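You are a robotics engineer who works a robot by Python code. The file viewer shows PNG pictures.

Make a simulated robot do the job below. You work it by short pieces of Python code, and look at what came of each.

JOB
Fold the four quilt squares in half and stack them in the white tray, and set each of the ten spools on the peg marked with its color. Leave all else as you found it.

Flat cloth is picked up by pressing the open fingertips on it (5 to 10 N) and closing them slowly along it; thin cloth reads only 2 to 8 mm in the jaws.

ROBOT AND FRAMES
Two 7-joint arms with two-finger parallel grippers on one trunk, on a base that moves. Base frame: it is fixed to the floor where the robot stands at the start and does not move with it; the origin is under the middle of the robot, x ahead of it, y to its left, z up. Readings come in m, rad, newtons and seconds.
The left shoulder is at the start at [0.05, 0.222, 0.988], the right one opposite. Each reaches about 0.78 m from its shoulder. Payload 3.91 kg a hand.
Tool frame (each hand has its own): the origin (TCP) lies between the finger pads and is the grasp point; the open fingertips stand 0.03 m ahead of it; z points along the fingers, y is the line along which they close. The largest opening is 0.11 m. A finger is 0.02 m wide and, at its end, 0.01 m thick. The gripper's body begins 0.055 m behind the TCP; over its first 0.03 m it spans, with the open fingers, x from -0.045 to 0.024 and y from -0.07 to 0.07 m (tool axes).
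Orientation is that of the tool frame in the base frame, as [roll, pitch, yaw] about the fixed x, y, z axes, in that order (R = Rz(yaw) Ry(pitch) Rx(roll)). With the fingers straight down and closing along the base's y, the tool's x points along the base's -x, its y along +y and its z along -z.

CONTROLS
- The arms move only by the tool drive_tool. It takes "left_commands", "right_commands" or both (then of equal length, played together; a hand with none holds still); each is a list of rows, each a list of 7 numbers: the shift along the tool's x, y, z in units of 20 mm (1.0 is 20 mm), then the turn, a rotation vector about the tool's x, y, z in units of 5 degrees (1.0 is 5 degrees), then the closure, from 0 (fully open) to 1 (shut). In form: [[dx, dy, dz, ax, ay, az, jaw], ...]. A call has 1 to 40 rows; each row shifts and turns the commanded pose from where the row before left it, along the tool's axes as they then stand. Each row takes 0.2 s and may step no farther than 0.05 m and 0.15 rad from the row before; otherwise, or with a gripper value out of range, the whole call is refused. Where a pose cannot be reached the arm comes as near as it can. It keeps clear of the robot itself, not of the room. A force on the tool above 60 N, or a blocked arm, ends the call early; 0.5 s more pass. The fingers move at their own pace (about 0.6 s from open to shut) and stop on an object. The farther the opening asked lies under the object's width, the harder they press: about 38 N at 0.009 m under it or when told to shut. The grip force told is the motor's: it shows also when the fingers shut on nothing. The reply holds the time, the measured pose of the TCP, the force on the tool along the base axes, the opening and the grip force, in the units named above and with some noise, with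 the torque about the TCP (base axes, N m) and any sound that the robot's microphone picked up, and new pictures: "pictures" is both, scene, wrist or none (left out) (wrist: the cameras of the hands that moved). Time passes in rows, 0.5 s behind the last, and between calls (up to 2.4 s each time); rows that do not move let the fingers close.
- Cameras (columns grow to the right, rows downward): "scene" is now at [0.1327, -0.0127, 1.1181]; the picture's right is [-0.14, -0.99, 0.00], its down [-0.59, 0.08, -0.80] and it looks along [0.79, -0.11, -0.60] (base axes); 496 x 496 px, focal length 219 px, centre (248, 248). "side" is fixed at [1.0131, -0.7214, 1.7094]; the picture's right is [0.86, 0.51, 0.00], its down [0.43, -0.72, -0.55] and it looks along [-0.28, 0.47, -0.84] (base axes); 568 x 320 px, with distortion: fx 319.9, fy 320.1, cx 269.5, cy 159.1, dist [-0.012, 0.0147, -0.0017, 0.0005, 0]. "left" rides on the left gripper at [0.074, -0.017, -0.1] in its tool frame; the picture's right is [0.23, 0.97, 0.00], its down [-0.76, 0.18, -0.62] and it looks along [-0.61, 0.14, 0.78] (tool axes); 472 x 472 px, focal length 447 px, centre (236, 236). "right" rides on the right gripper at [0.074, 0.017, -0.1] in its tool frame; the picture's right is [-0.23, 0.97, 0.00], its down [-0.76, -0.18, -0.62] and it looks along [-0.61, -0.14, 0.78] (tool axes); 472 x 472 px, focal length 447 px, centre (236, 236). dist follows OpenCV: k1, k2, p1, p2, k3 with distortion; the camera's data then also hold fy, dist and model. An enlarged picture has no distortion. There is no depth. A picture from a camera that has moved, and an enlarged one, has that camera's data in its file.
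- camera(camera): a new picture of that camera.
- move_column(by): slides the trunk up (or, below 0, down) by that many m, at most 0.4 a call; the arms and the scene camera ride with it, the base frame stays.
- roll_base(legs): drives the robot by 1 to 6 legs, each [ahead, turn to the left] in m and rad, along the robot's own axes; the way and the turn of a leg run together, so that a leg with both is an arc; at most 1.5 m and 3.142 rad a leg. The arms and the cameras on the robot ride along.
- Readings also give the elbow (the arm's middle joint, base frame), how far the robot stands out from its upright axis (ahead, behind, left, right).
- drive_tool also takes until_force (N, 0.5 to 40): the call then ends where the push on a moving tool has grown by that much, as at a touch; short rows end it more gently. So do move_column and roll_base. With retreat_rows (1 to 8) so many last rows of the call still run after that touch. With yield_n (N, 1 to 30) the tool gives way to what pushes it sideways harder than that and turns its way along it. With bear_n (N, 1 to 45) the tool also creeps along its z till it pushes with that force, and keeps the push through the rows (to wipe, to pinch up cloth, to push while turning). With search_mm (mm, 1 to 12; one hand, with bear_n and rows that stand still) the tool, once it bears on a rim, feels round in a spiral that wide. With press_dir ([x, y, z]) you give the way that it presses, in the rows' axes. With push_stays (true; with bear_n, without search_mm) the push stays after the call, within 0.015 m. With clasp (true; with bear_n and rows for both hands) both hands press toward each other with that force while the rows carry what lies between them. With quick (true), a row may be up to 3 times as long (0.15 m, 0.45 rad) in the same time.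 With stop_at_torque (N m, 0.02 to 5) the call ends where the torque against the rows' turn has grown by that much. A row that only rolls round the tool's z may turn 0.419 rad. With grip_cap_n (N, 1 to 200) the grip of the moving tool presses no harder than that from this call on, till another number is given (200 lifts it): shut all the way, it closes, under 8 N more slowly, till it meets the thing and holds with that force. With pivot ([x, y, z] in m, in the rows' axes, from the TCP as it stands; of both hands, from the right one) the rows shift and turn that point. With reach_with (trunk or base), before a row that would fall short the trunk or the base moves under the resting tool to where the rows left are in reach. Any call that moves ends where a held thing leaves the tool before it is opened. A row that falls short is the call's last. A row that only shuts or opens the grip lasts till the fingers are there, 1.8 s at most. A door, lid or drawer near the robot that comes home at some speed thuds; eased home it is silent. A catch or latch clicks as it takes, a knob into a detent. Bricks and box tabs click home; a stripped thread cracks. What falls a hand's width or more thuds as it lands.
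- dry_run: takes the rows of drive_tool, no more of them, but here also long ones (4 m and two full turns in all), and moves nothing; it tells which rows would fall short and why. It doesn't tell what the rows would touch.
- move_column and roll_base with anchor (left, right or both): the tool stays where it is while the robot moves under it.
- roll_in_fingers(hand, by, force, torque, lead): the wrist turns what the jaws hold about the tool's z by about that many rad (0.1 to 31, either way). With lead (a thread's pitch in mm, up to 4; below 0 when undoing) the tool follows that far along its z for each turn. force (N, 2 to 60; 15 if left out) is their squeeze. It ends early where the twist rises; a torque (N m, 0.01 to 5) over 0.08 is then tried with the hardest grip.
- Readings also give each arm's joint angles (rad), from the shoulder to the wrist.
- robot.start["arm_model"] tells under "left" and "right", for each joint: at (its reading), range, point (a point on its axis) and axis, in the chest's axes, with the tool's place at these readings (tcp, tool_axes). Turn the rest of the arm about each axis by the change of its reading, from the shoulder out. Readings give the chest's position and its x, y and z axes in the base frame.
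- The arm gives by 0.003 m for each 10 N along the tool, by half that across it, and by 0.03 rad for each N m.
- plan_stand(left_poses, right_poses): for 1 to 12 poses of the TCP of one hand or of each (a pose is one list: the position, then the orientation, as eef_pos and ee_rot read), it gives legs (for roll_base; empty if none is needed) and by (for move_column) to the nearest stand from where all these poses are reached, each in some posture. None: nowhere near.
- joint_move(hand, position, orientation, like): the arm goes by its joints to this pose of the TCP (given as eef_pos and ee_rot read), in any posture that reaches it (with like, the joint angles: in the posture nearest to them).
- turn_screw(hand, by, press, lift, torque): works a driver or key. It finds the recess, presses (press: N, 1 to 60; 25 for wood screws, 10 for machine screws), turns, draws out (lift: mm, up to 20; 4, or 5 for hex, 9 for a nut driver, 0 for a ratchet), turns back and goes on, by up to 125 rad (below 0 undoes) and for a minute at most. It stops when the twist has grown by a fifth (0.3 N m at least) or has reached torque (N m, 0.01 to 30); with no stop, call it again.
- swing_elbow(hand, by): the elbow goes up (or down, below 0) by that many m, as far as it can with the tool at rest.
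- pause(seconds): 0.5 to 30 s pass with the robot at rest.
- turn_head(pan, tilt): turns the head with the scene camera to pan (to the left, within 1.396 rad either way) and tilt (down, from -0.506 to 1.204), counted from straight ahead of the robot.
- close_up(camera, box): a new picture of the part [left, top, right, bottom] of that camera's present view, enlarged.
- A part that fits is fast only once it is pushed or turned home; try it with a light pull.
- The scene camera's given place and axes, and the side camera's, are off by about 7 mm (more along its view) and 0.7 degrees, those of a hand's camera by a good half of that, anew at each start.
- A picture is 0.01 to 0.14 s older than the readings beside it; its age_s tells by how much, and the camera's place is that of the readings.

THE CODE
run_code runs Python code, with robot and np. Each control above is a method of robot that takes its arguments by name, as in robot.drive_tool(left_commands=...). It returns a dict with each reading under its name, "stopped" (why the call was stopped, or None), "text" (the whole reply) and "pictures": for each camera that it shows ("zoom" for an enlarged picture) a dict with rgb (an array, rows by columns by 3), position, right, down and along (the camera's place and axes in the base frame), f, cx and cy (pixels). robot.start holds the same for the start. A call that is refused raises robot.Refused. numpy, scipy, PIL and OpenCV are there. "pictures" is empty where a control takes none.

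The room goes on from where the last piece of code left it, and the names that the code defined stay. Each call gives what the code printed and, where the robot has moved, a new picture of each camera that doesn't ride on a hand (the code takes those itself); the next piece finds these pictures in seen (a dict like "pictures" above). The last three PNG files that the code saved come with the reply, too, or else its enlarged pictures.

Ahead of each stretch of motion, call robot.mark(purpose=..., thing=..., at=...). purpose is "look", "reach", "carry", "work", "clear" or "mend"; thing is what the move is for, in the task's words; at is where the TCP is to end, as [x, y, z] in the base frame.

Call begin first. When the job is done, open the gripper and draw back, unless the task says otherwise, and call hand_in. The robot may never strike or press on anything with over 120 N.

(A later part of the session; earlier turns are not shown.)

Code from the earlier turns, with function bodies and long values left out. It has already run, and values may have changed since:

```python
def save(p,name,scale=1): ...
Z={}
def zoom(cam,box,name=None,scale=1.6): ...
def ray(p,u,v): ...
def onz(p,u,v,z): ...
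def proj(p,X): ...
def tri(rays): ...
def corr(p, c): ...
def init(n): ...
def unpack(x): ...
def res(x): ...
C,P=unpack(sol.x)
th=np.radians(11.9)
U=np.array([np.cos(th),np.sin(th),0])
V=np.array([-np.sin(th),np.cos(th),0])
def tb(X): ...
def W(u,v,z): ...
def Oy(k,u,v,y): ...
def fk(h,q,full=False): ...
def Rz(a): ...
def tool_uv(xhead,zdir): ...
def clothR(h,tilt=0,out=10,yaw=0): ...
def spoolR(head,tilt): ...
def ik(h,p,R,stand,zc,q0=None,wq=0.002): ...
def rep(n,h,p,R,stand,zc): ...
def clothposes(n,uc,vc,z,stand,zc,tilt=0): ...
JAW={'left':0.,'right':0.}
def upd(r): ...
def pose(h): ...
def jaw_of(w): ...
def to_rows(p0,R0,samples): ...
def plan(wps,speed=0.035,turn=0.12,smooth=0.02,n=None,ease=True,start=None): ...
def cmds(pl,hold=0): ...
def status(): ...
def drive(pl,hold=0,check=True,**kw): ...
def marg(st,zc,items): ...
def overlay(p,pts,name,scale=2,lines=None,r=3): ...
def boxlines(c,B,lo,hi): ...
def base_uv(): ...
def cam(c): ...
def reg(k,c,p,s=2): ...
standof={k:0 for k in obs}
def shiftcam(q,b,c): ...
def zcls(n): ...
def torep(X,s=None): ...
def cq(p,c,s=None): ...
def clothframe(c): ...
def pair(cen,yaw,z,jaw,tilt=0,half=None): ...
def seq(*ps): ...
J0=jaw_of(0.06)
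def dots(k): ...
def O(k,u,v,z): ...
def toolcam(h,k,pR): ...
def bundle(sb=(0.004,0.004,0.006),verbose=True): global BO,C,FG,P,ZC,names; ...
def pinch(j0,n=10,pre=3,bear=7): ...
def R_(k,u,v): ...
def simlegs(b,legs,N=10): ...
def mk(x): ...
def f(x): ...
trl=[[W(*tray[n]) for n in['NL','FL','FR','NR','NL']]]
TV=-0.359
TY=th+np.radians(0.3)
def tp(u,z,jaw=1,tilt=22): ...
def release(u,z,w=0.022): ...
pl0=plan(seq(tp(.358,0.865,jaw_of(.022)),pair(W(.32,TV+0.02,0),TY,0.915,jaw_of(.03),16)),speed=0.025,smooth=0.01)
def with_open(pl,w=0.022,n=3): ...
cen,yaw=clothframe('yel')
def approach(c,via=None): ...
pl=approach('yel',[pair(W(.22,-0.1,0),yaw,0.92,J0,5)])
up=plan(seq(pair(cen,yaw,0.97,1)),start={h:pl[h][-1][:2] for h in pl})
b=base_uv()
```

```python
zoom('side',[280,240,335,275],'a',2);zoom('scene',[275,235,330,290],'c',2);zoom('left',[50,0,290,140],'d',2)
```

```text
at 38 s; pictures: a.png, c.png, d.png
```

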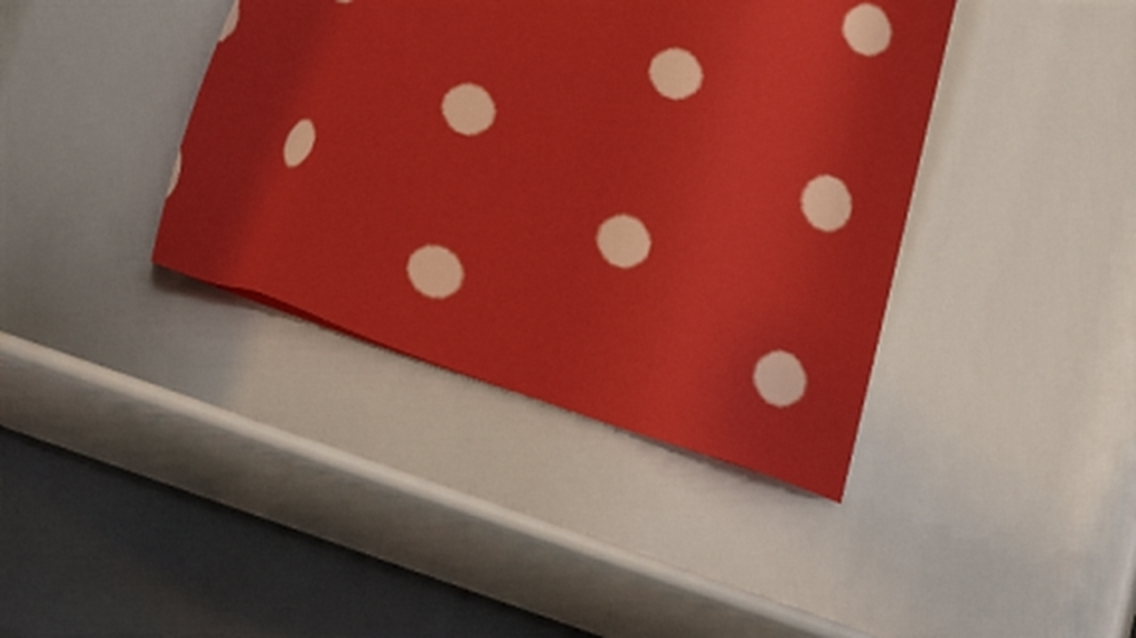

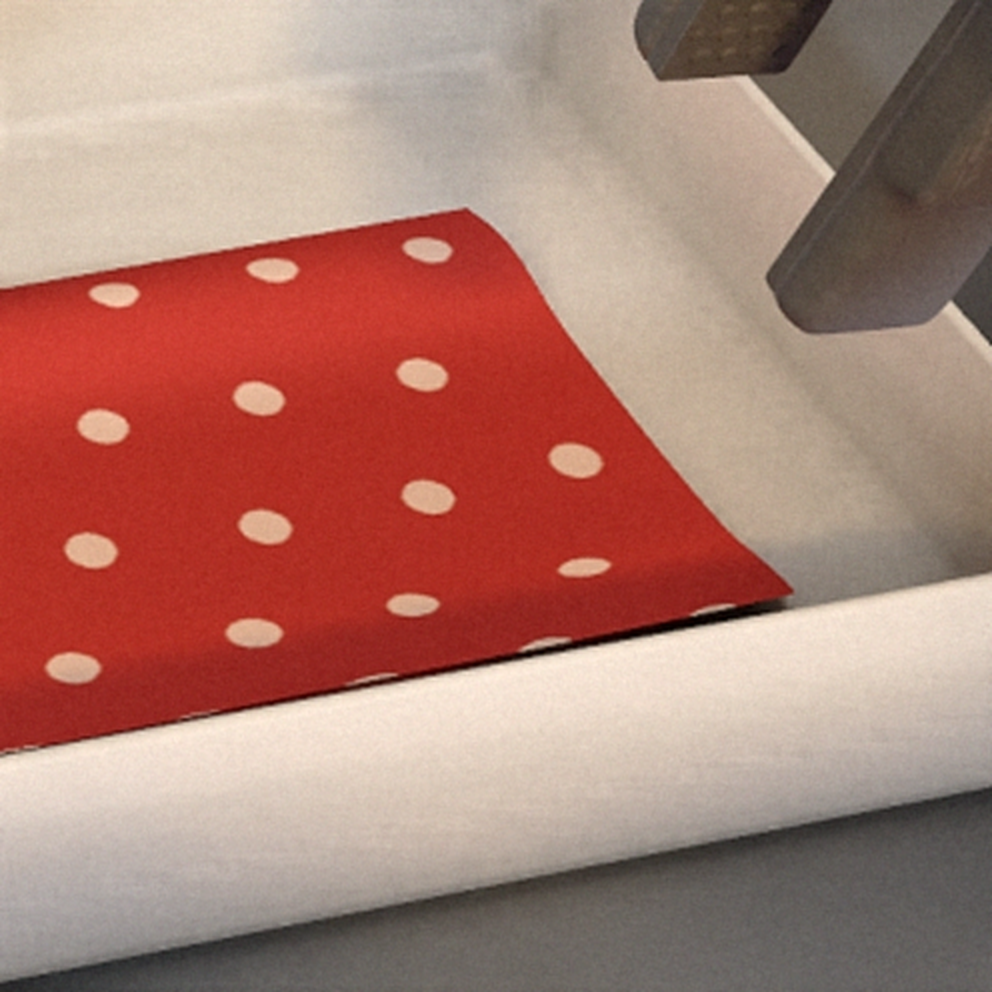

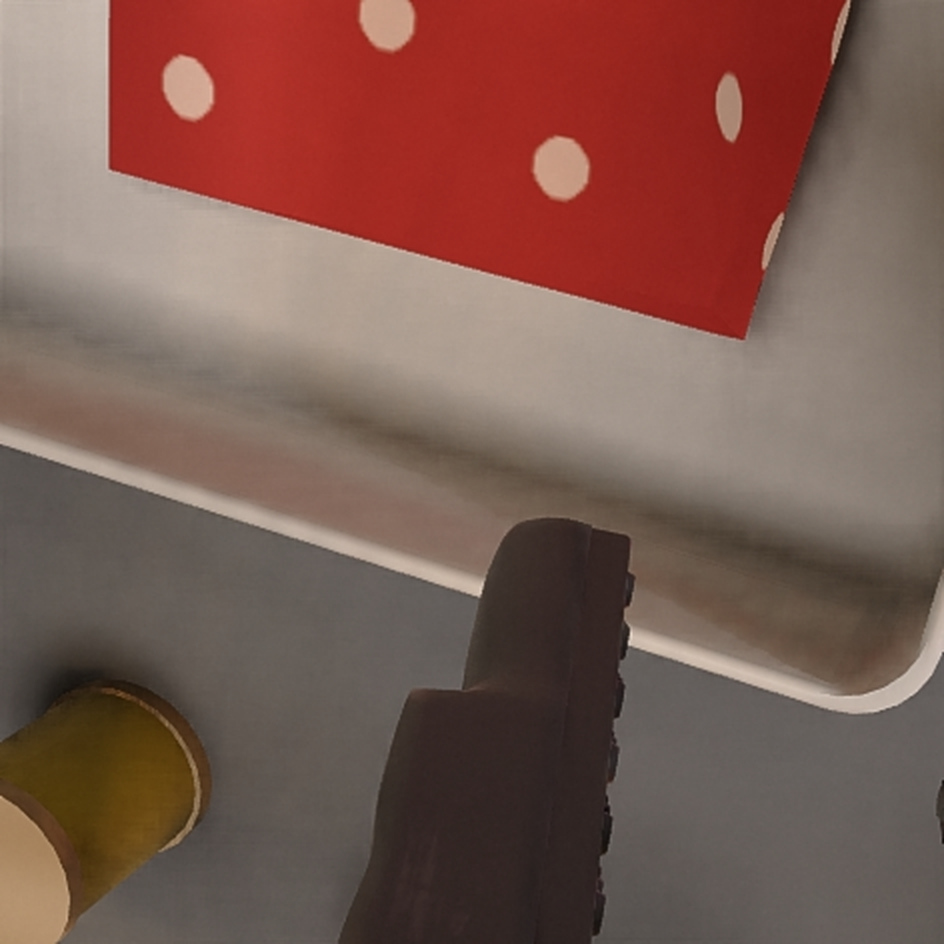

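```python
reg('a','side',zoom('side',[280,180,345,275]));reg('c','scene',zoom('scene',[218,215,328,325]));standof['c']=2
da=dots('a');dc=dots('c');print(len(da),len(dc))
out=[]
for uv in dc:
    X=O('c',*uv,0.806);dd=[np.linalg.norm(O('a',*w,0.806)-X) for w in da];i=int(np.argmin(dd))
    if dd[i]<0.01:
        Y,e=tri([R_('c',*uv),R_('a',*da[i])]);out.append(np.r_[tb(Y),e[0]])
out=np.array(out);print(out[np.lexsort((out[:,1],np.round(out[:,0]/0.027)))])
```

```text
34 27
[[ 0.3636 -0.3207  0.8046  0.    ]
 [ 0.3628 -0.2919  0.8058  0.    ]
 [ 0.3601 -0.2657  0.8069  0.0001]
 [ 0.366  -0.4579  0.8059  0.    ]
 [ 0.3896 -0.4432  0.8037  0.0001]
 [ 0.3657 -0.4294  0.8047  0.    ]
 [ 0.3892 -0.4155  0.8037  0.0001]
 [ 0.3654 -0.4035  0.8052  0.    ]
 [ 0.3906 -0.3871  0.8038  0.0001]
 [ 0.3657 -0.3747  0.8044  0.    ]
 [ 0.3889 -0.3612  0.8038  0.    ]
 [ 0.3652 -0.3468  0.8043  0.    ]
 [ 0.3883 -0.3318  0.8037  0.    ]
 [ 0.3871 -0.3065  0.8042  0.    ]
 [ 0.3842 -0.2783  0.8048  0.    ]
 [ 0.3822 -0.252   0.8043  0.    ]
 [ 0.3918 -0.4695  0.8039  0.    ]
 [ 0.4182 -0.4553  0.8038  0.    ]
 [ 0.4183 -0.3999  0.8039  0.    ]
 [ 0.4172 -0.3459  0.8039  0.    ]
 [ 0.4144 -0.3177  0.8041  0.0001]
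 [ 0.4107 -0.291   0.804   0.    ]
 [ 0.4188 -0.4269  0.8039  0.0001]
 [ 0.4186 -0.372   0.804   0.0001]
 [ 0.4402 -0.332   0.8063  0.    ]
 [ 0.4397 -0.3032  0.8064  0.    ]
 [ 0.4462 -0.4688  0.8065  0.    ]]
at 38 s; pictures: 083_zoom.png, 084_zoom.png
```

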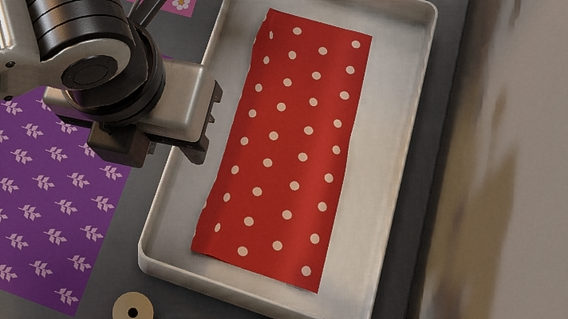

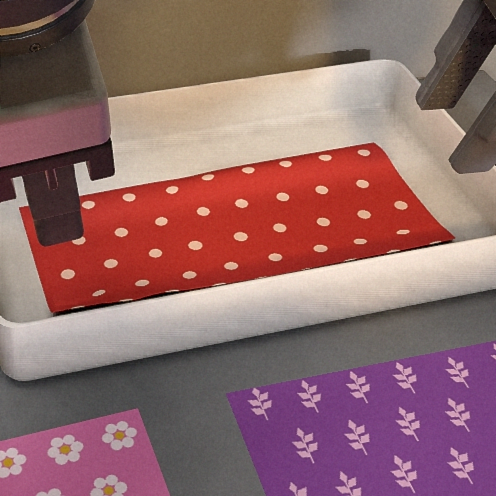

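```python
j5=jaw_of(0.05)
pl=plan(seq(pair(W(.378,-.36,0),TY,0.865,j5,3),pair(W(.385,-.36,0),TY,0.84,j5,0),pair(W(.385,-.36,0),TY,0.81,j5,0)),speed=0.025,turn=0.1,smooth=0.008)
robot.mark(purpose='mend',thing='red quilt square',at=list(pl['left'][-1][0]))
r=drive(pl);status()
save(cam('left'),'a.png',1.5);save(cam('right'),'b.png',1.5)
```

```text
t 39.6 stopped None base [0.3368, -0.2453, 0.098] chest [0.3341, -0.249, 1.0886]
left uvz [ 0.3841 -0.253   0.8394] F [0.3, 0.0, -1.0] w 0.0502 g 0.0 q [1.541, -0.103, -1.81, 0.707, -1.332, 1.293, -0.674] elbow z 1.075
right uvz [ 0.3844 -0.4663  0.8399] F [0.7, -1.1, 0.5] w 0.0499 g 0.0 q [1.641, 0.522, -1.99, 0.929, -1.166, 1.279, -1.361] elbow z 1.099
at 40 s; pictures: scene, side, a.png, b.png
```

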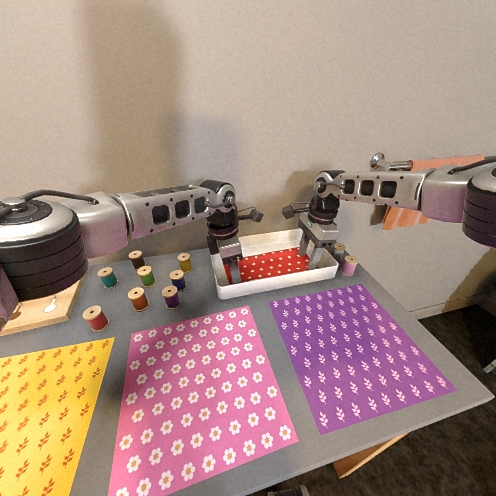

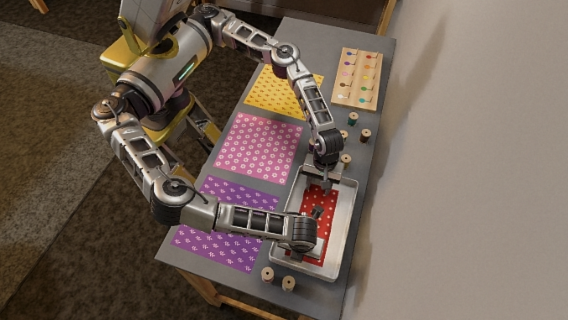

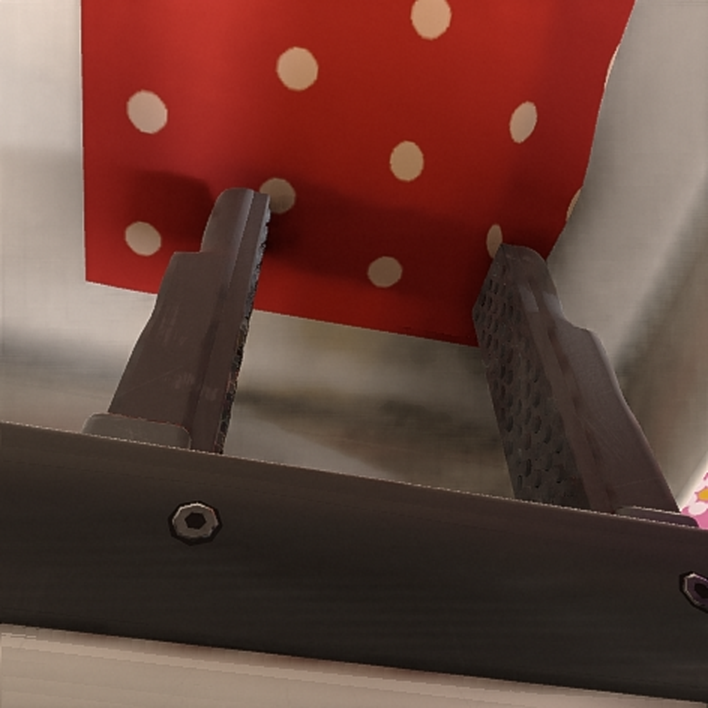

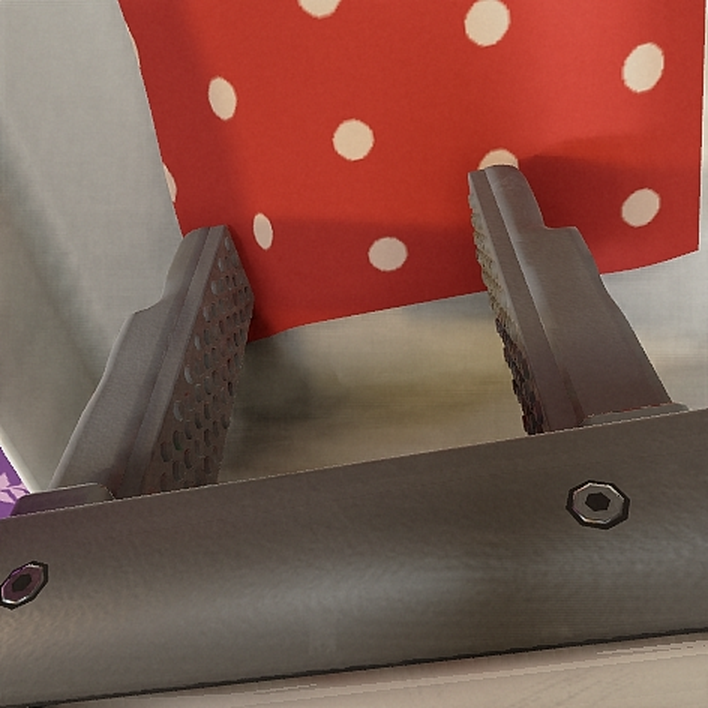

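```python
def spread(d,n=5,w0=0.05,bear=6):
    c={}
    for h,s in(('left',1),('right',-1)):
        c[h+'_commands']=[[0,0,0,0,0,0,jaw_of(w0)]]*3+[[0,s*d[h]/2/n/0.02,0,0,0,0,jaw_of(w0+d[h]*(i+1)/n)] for i in range(n)]
        JAW[h]=jaw_of(w0+d[h])
    return upd(robot.drive_tool(**c,bear_n=bear,pictures='none'))
robot.mark(purpose='mend',thing='red quilt square',at=list(pose('left')[0]-0.01*U))
r=spread({'left':0.022,'right':0.018});status()
save(cam('left'),'a.png',1.5);save(cam('right'),'b.png',1.5);zoom('scene',[218,215,328,325],'c',2)
```

```text
t 41.7 stopped None base [0.3368, -0.2453, 0.098] chest [0.3333, -0.2488, 1.0886]
left uvz [ 0.3739 -0.254   0.8361] F [2.7, 0.3, 6.3] w 0.0719 g 0.1 q [1.543, -0.077, -1.815, 0.784, -1.342, 1.276, -0.62] elbow z 1.076
right uvz [ 0.3765 -0.4652  0.8365] F [0.6, -1.1, 6.4] w 0.0679 g 0.0 q [1.644, 0.553, -1.995, 0.993, -1.18, 1.255, -1.328] elbow z 1.1
at 42 s; pictures: scene, side, a.png, b.png, c.png
```

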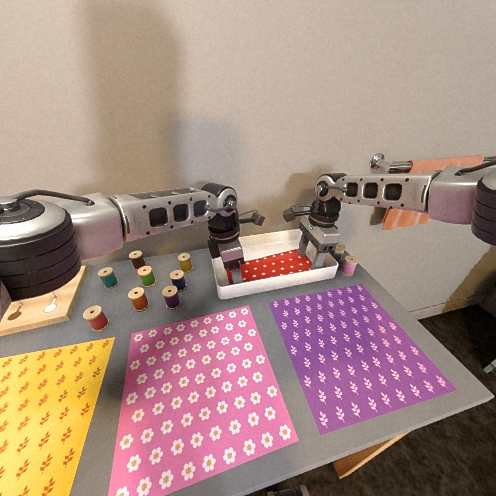

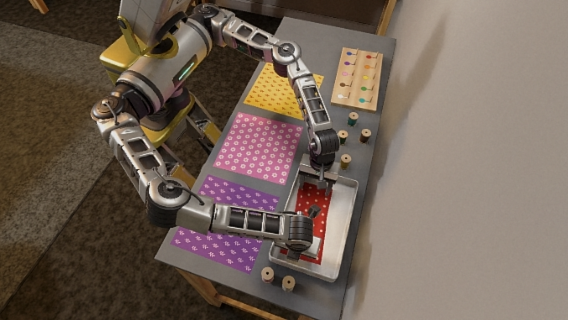

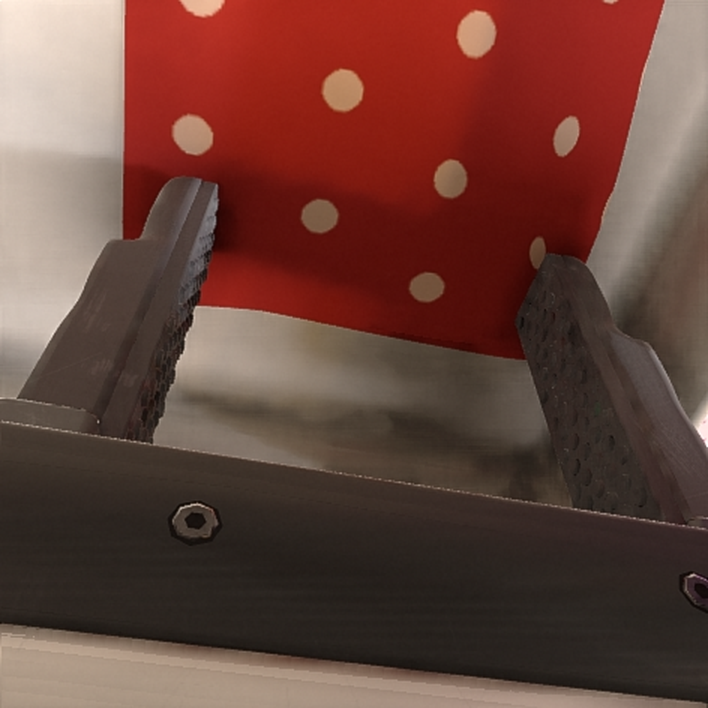

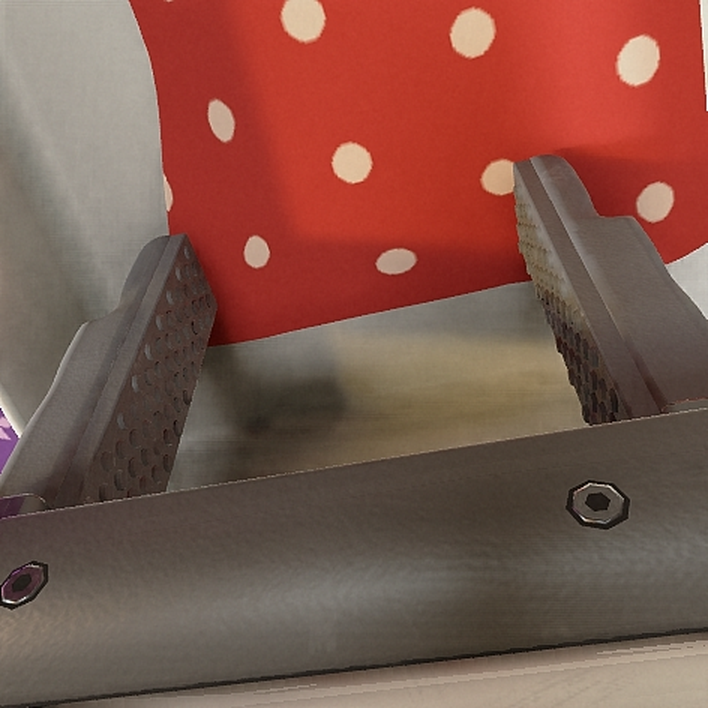

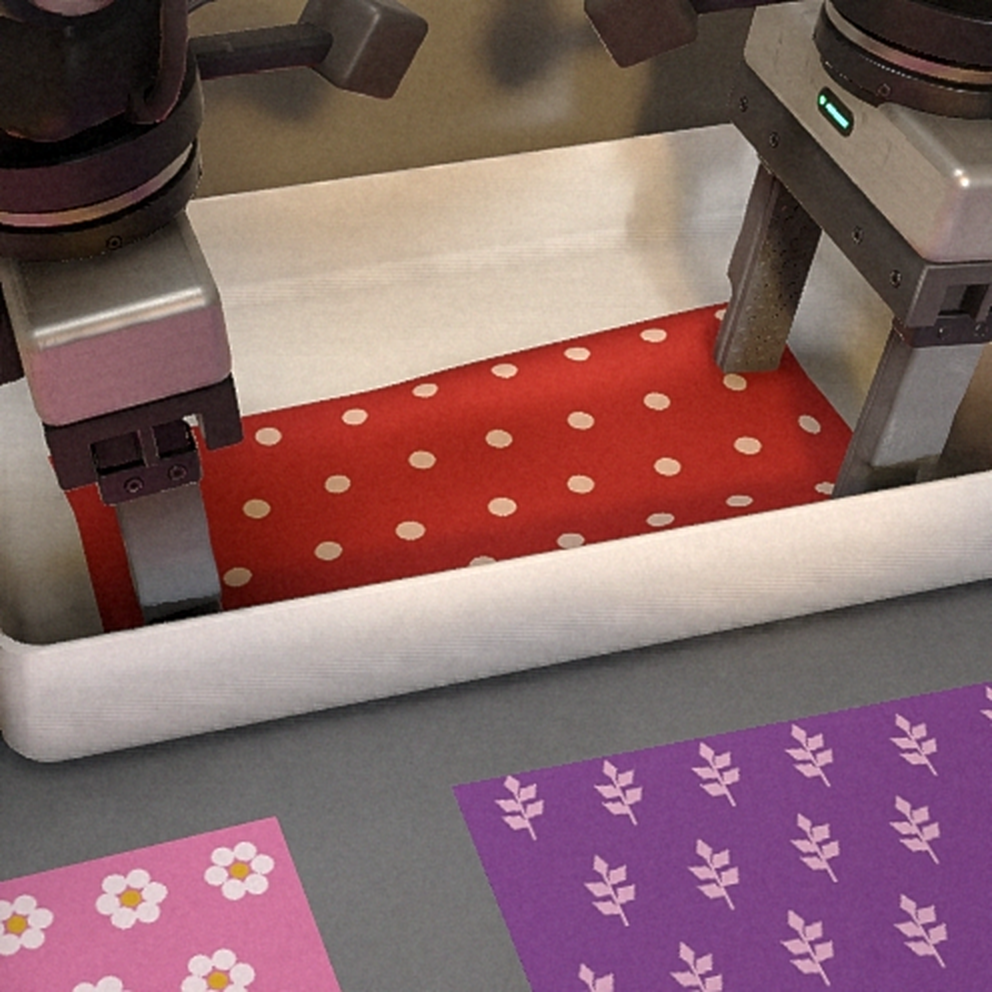

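```python
pl=plan(seq(pair(W(.372,-.36,0),TY,0.865,J0,2),pair(W(.32,-.31,0),TY,0.91,J0,6)),speed=0.028,smooth=0.01)
for h in pl: pl[h]=[(p,R,JAW[h] if i<3 else j) for i,(p,R,j) in enumerate(pl[h])]
robot.mark(purpose='clear',thing='red quilt square',at=list(pl['left'][-1][0]))
r=drive(pl);status()
reg('c','scene',zoom('scene',[205,205,345,345],'c',2));reg('b','side',zoom('side',[265,160,365,285],'b',2));standof['c']=2
overlay(cq(Z['b'],'side'),[],'b.png',2,trl)
```

```text
t 43.8 stopped None base [0.3368, -0.2453, 0.098] chest [0.3341, -0.249, 1.0877]
left uvz [ 0.3149 -0.203   0.9363] F [0.8, 1.9, -1.9] w 0.0605 g 0.1 q [1.815, 0.253, -1.787, 1.47, -1.384, 1.304, -0.276] elbow z 1.155
right uvz [ 0.3153 -0.4174  0.936 ] F [0.7, -1.1, -0.7] w 0.0601 g 0.0 q [1.941, 0.754, -1.997, 1.56, -1.253, 1.262, -0.976] elbow z 1.163
at 44 s; pictures: scene, side, c.png, b.png
```

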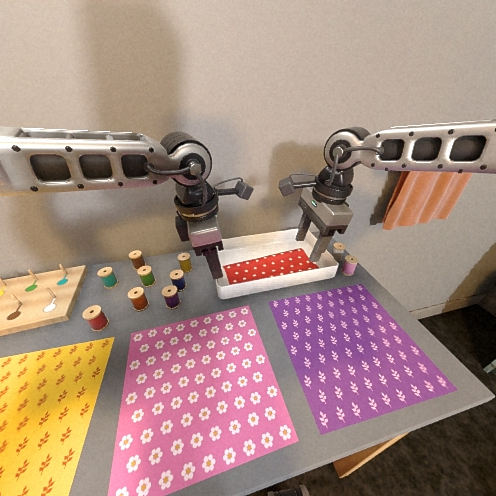

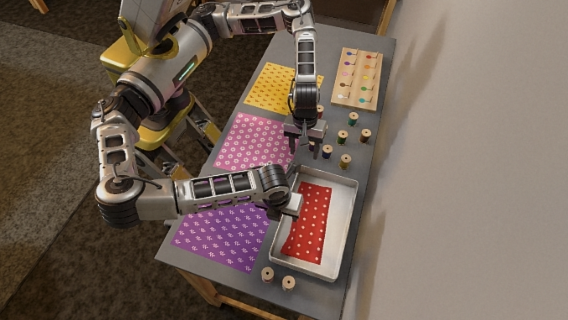

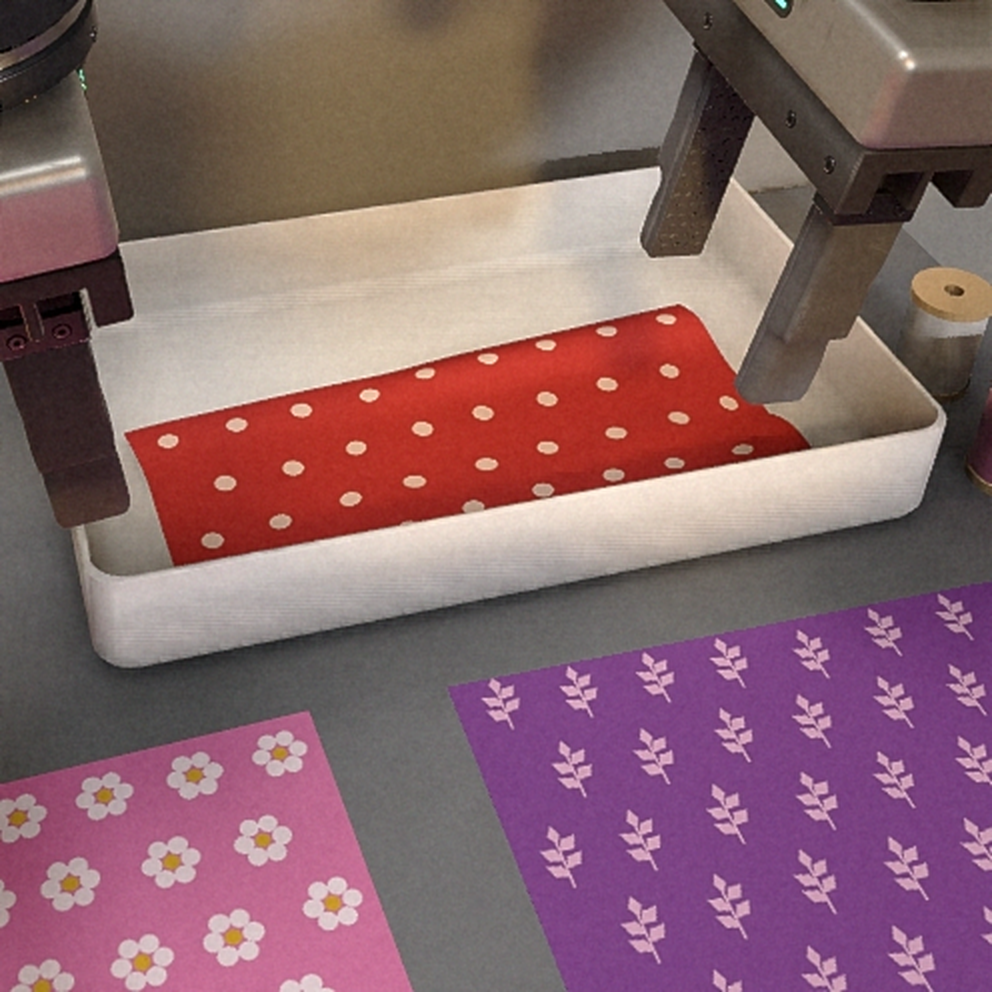

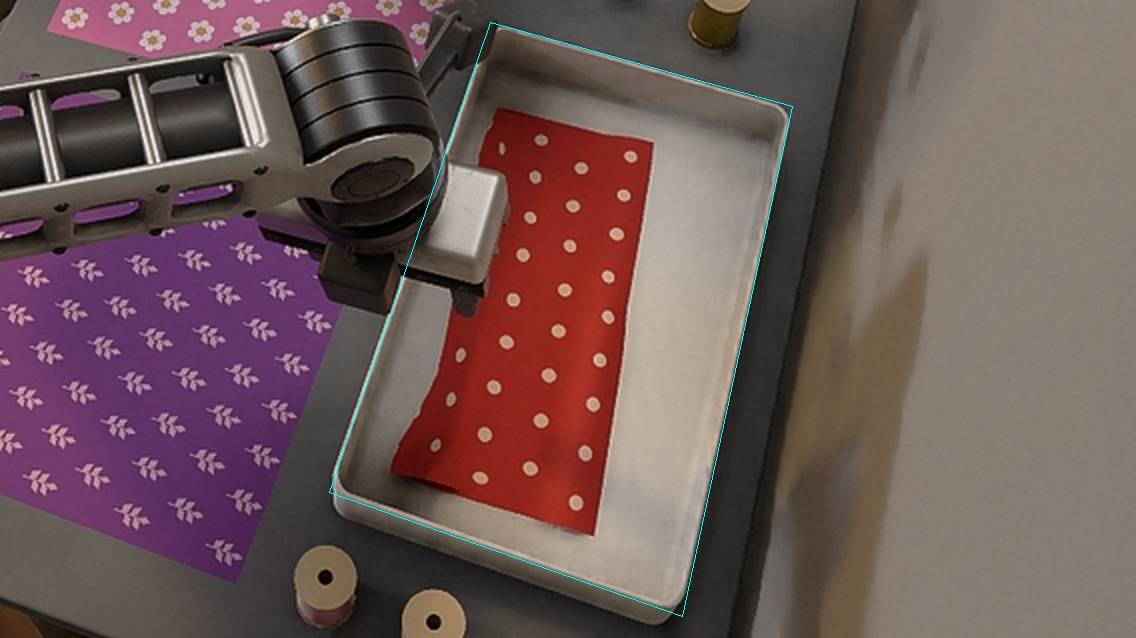

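```python
for uv in [(497,108),(654,142),(594,535),(391,471)]: print(tb(O('b',*uv,.805)))
J0=jaw_of(0.046)
cen,yaw=clothframe('yel')
pl=approach('yel',[pair(W(.22,-0.1,0),yaw,0.91,J0,3)])
robot.mark(purpose='reach',thing='yellow quilt square',at=list(pl['left'][-1][0]))
r=drive(pl);status()
tg=pair(cen,yaw,0.805,J0)
for h in tg: print(h,'residual',tb(tg[h][0])-tb(pose(h)[0]))
mid=[(P['yel_nl']+P['yel_fl'])/2,(P['yel_nr']+P['yel_fr'])/2]
for h in('left','right'): overlay(cq(cam(h),h),[],h+'.png',1.5,[mid,[P['yel_nl'],P['yel_fl']],[P['yel_nr'],P['yel_fr']]])
```

```text
[ 0.328  -0.2401  0.805 ]
[ 0.4274 -0.2314  0.805 ]
[ 0.4518 -0.4784  0.805 ]
[ 0.3367 -0.4815  0.805 ]
t 47.6 stopped None base [0.3368, -0.2453, 0.098] chest [0.3341, -0.249, 1.0908]
left uvz [0.1536 0.2488 0.8336] F [0.8, 0.4, -0.9] w 0.0462 g 0.1 q [1.852, 1.838, -2.044, 2.082, -1.616, 1.386, -1.243] elbow z 1.065
right uvz [0.1459 0.0349 0.8345] F [-0.1, -0.8, 0.7] w 0.0474 g 0.1 q [1.559, -0.412, -1.792, 1.312, -1.541, 1.239, 0.077] elbow z 1.083
left residual [-0.0005  0.0001  0.0012]
right residual [0.0006 0.0008 0.0003]
at 48 s; pictures: scene, side, left.png, right.png
```

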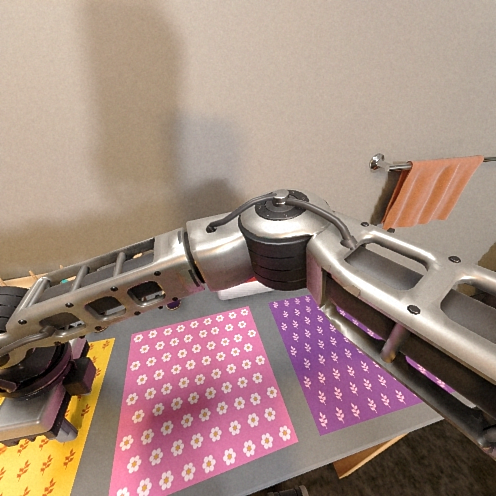

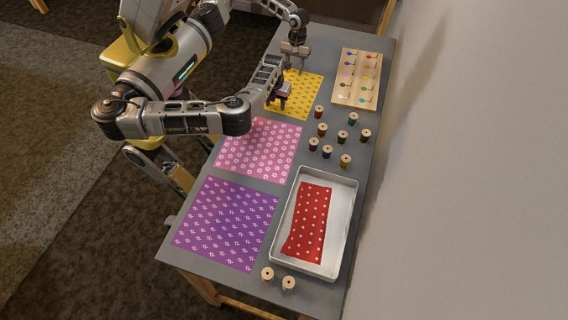

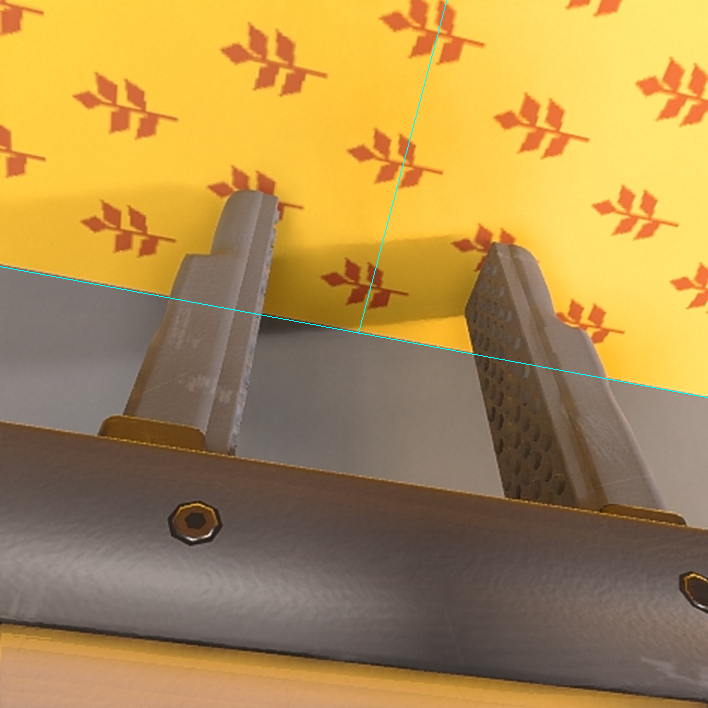

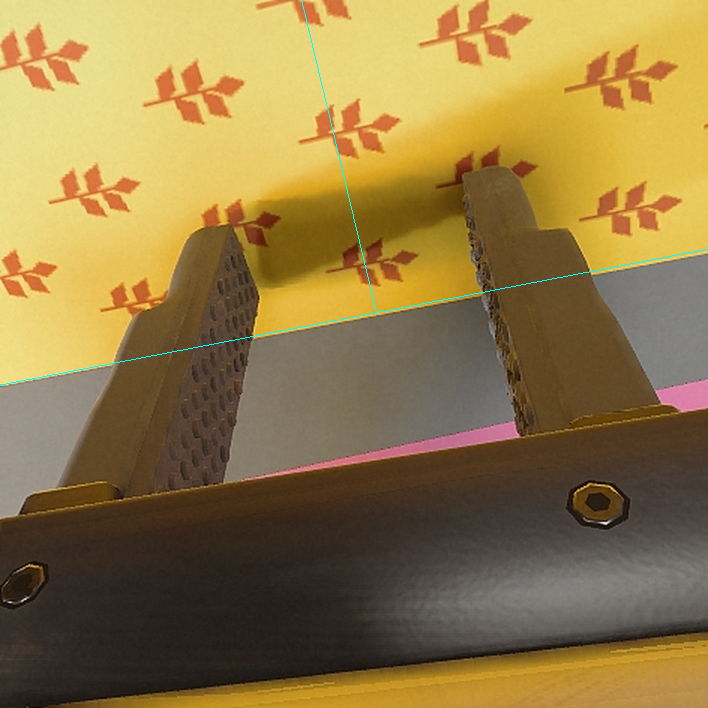

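```python
robot.mark(purpose='work',thing='yellow quilt square',at=list(pose('left')[0]))
r=pinch(J0,n=8);status()
save(r['pictures']['left'],'a.png',1.5);save(r['pictures']['right'],'c.png',1.5);reg('b','side',zoom('side',[235,50,335,125],'b',2))
```

```text
t 54.1 stopped stopped in row 5 (left hand): the held thing left the tool; the commanded pose is now the measured one base [0.3368, -0.2453, 0.098] chest [0.3339, -0.2494, 1.0904]
left uvz [0.1535 0.2485 0.832 ] F [0.2, 0.4, 1.9] w 0.0341 g 0.4 q [1.836, 1.829, -2.037, 2.077, -1.611, 1.381, -1.243] elbow z 1.066
right uvz [0.1457 0.0358 0.8321] F [0.8, -2.7, 1.1] w 0.0347 g 0.0 q [1.552, -0.419, -1.796, 1.299, -1.538, 1.239, 0.07] elbow z 1.081
at 55 s; pictures: scene, side, a.png, c.png, b.png
```

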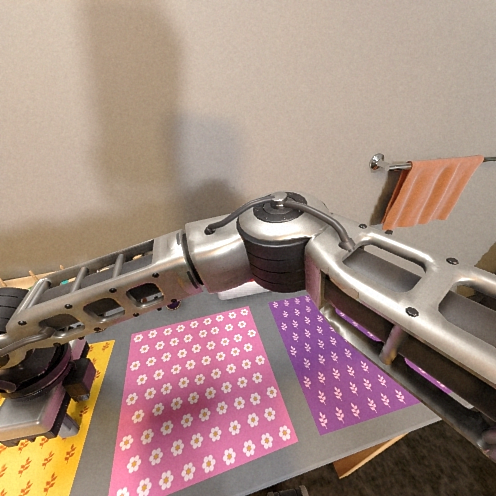

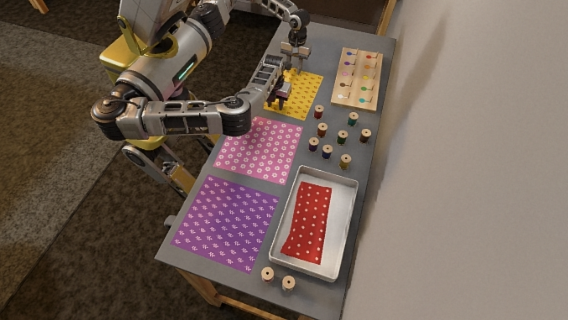

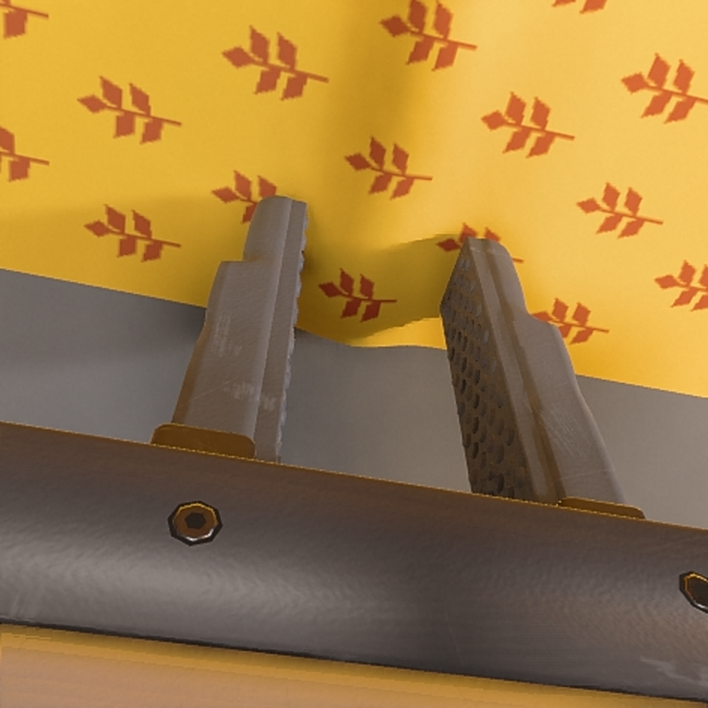

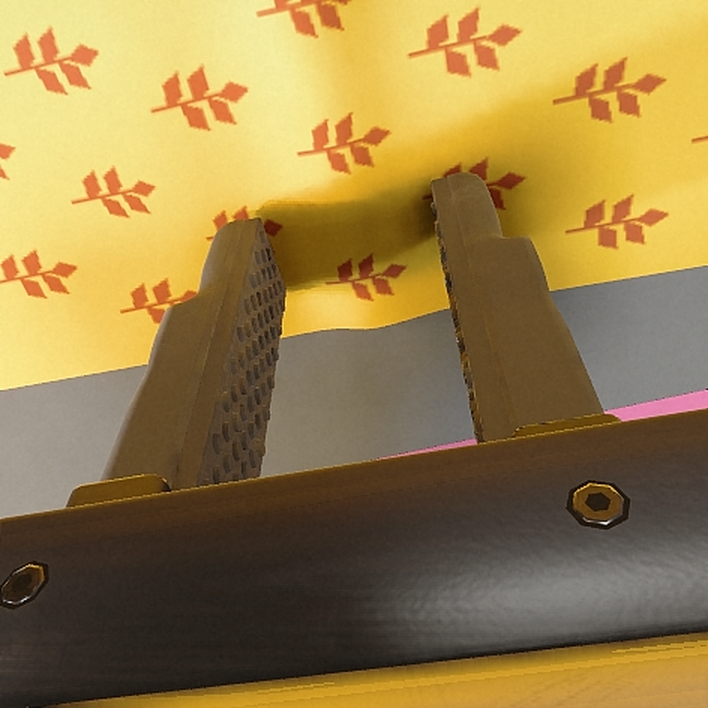

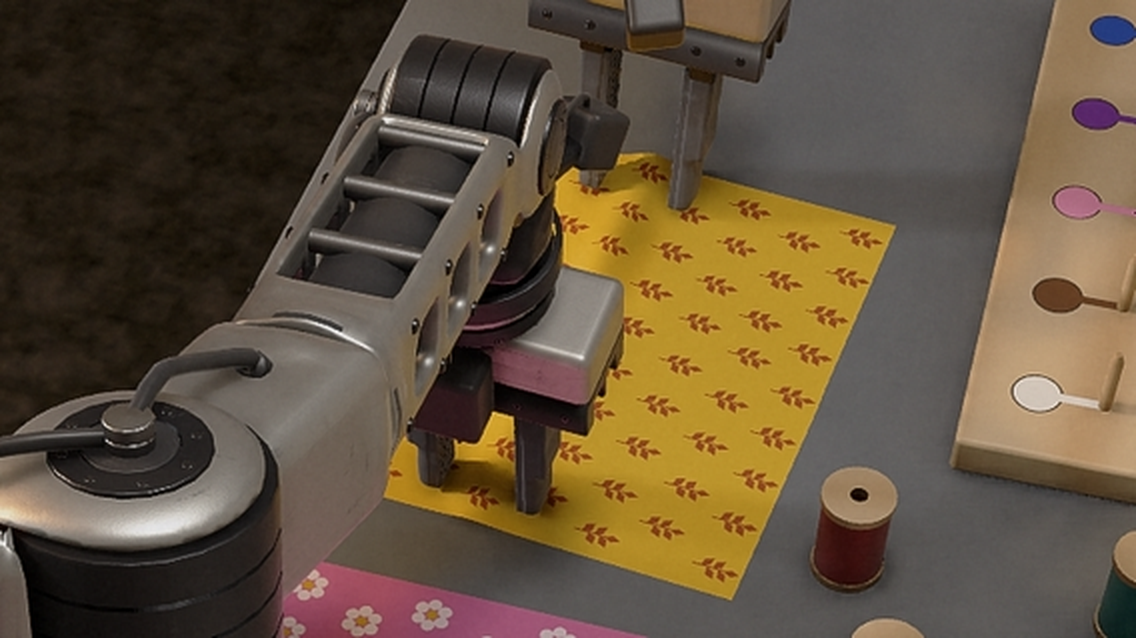

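```python
r=pinch(jaw_of(0.0345),n=6,pre=2);print(r['stopped']);status()
save(r['pictures']['left'],'a.png',1.5);save(r['pictures']['right'],'c.png',1.5);reg('b','side',zoom('side',[235,50,335,125],'b',2))
```

```text
None
t 62.4 stopped None base [0.3368, -0.2453, 0.098] chest [0.3336, -0.2498, 1.0907]
left uvz [0.1542 0.2479 0.8318] F [-0.7, 1.1, 7.4] w 0.0019 g 15.7 q [1.826, 1.824, -2.033, 2.079, -1.618, 1.374, -1.234] elbow z 1.068
right uvz [0.1456 0.0363 0.8321] F [-0.3, -1.0, 7.1] w 0.0015 g 37.9 q [1.552, -0.422, -1.798, 1.295, -1.538, 1.241, 0.068] elbow z 1.081
at 63 s; pictures: scene, side, a.png, c.png, b.png
```

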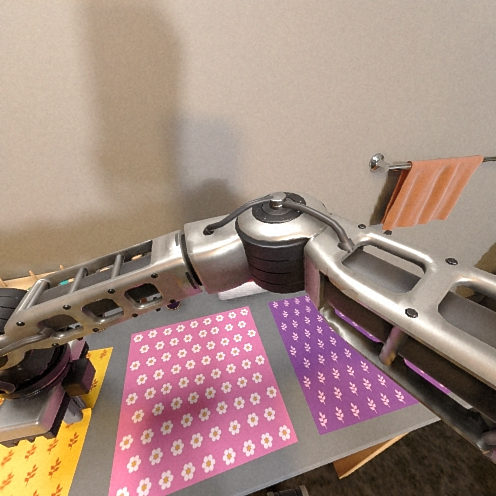

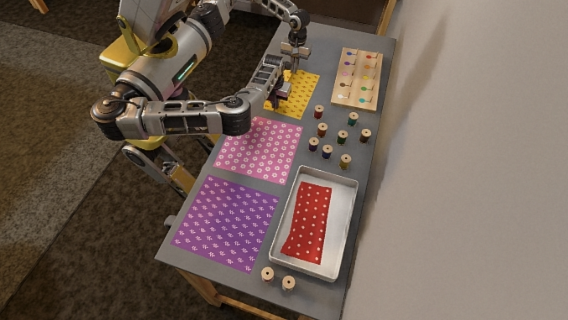

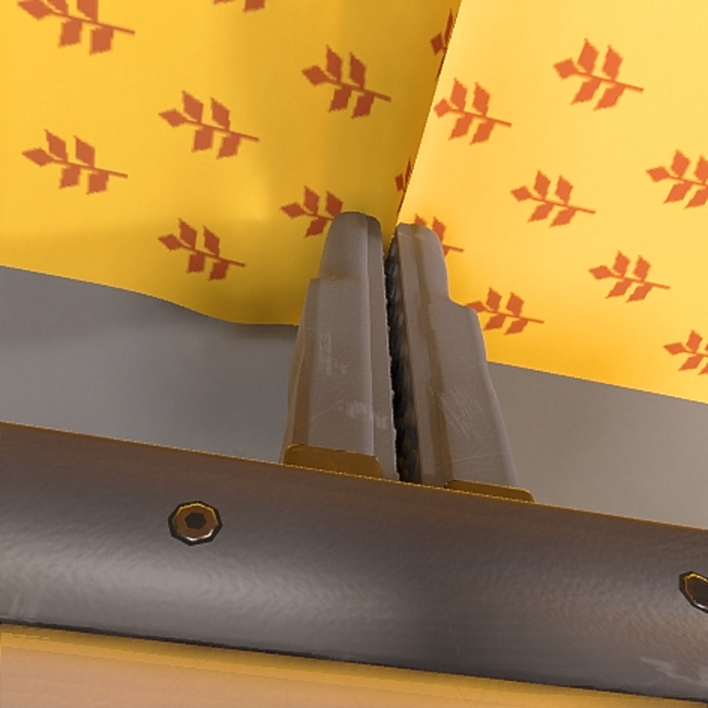

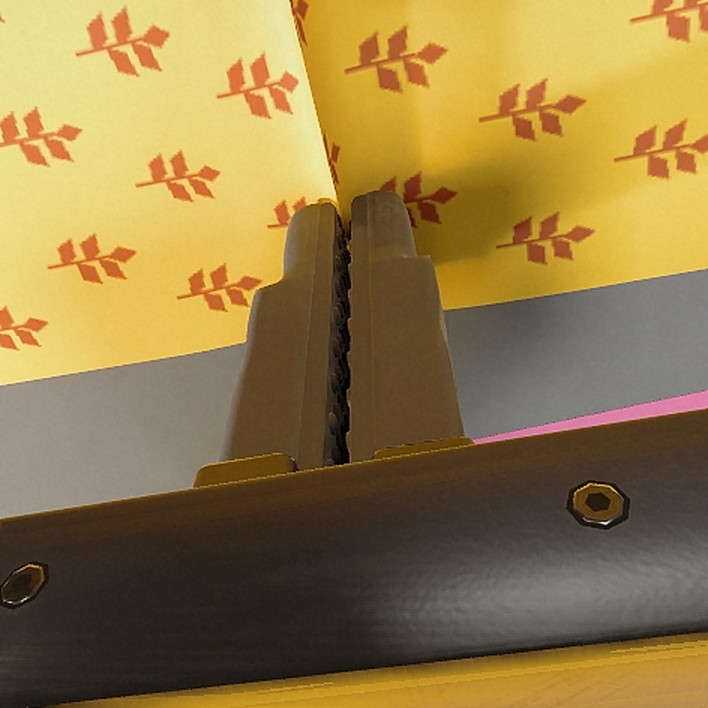

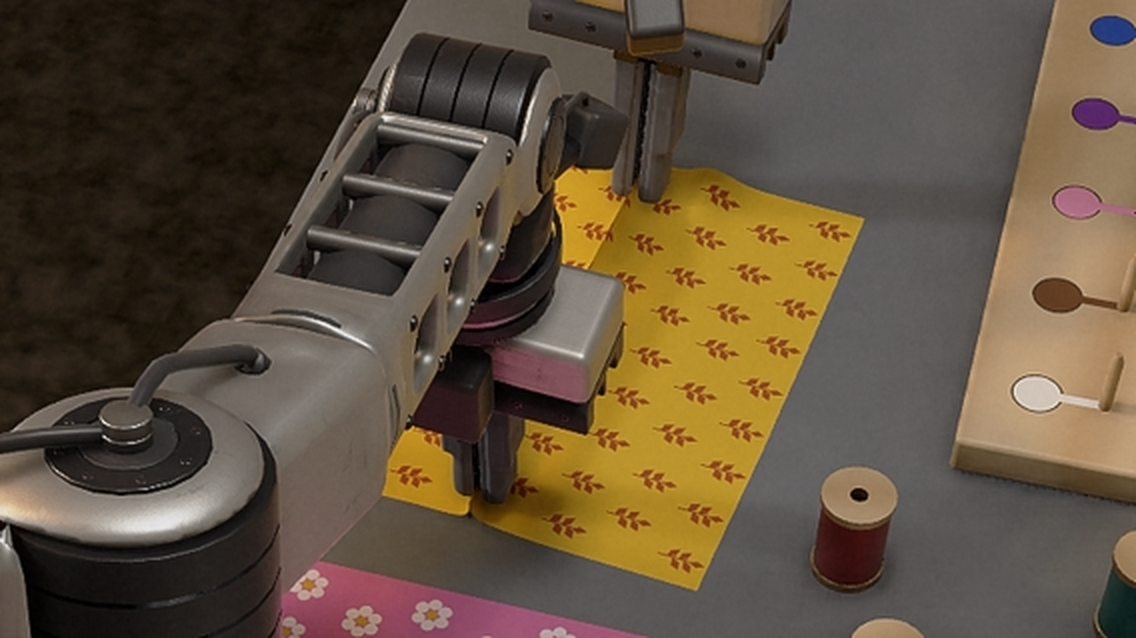

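```python
pl=plan(seq(pair(cen,yaw,0.90,1),pair(cen+0.02*U-0.04*V,yaw,0.975,1)),speed=0.024,smooth=0.02)
robot.mark(purpose='work',thing='yellow quilt square',at=list(pl['left'][-1][0]))
r=drive(pl);status()
reg('c','scene',zoom('scene',[0,180,220,400],'c',2));standof['c']=2;reg('b','side',zoom('side',[235,30,335,125],'b',2));save(cam('right'),'a.png',1.5)
```

```text
t 65.0 stopped None base [0.3368, -0.2453, 0.098] chest [0.3341, -0.249, 1.0894]
left uvz [0.1737 0.2094 1.002 ] F [1.6, -0.6, -2.2] w 0.0019 g 15.9 q [1.953, 1.644, -1.569, 2.07, -1.288, 1.855, -1.005] elbow z 1.089
right uvz [ 0.1676 -0.0048  1.0021] F [-1.0, -0.3, -0.6] w 0.0015 g 37.7 q [1.785, -0.258, -1.433, 1.375, -1.377, 1.567, 0.009] elbow z 1.152
at 65 s; pictures: scene, side, c.png, b.png, a.png
```

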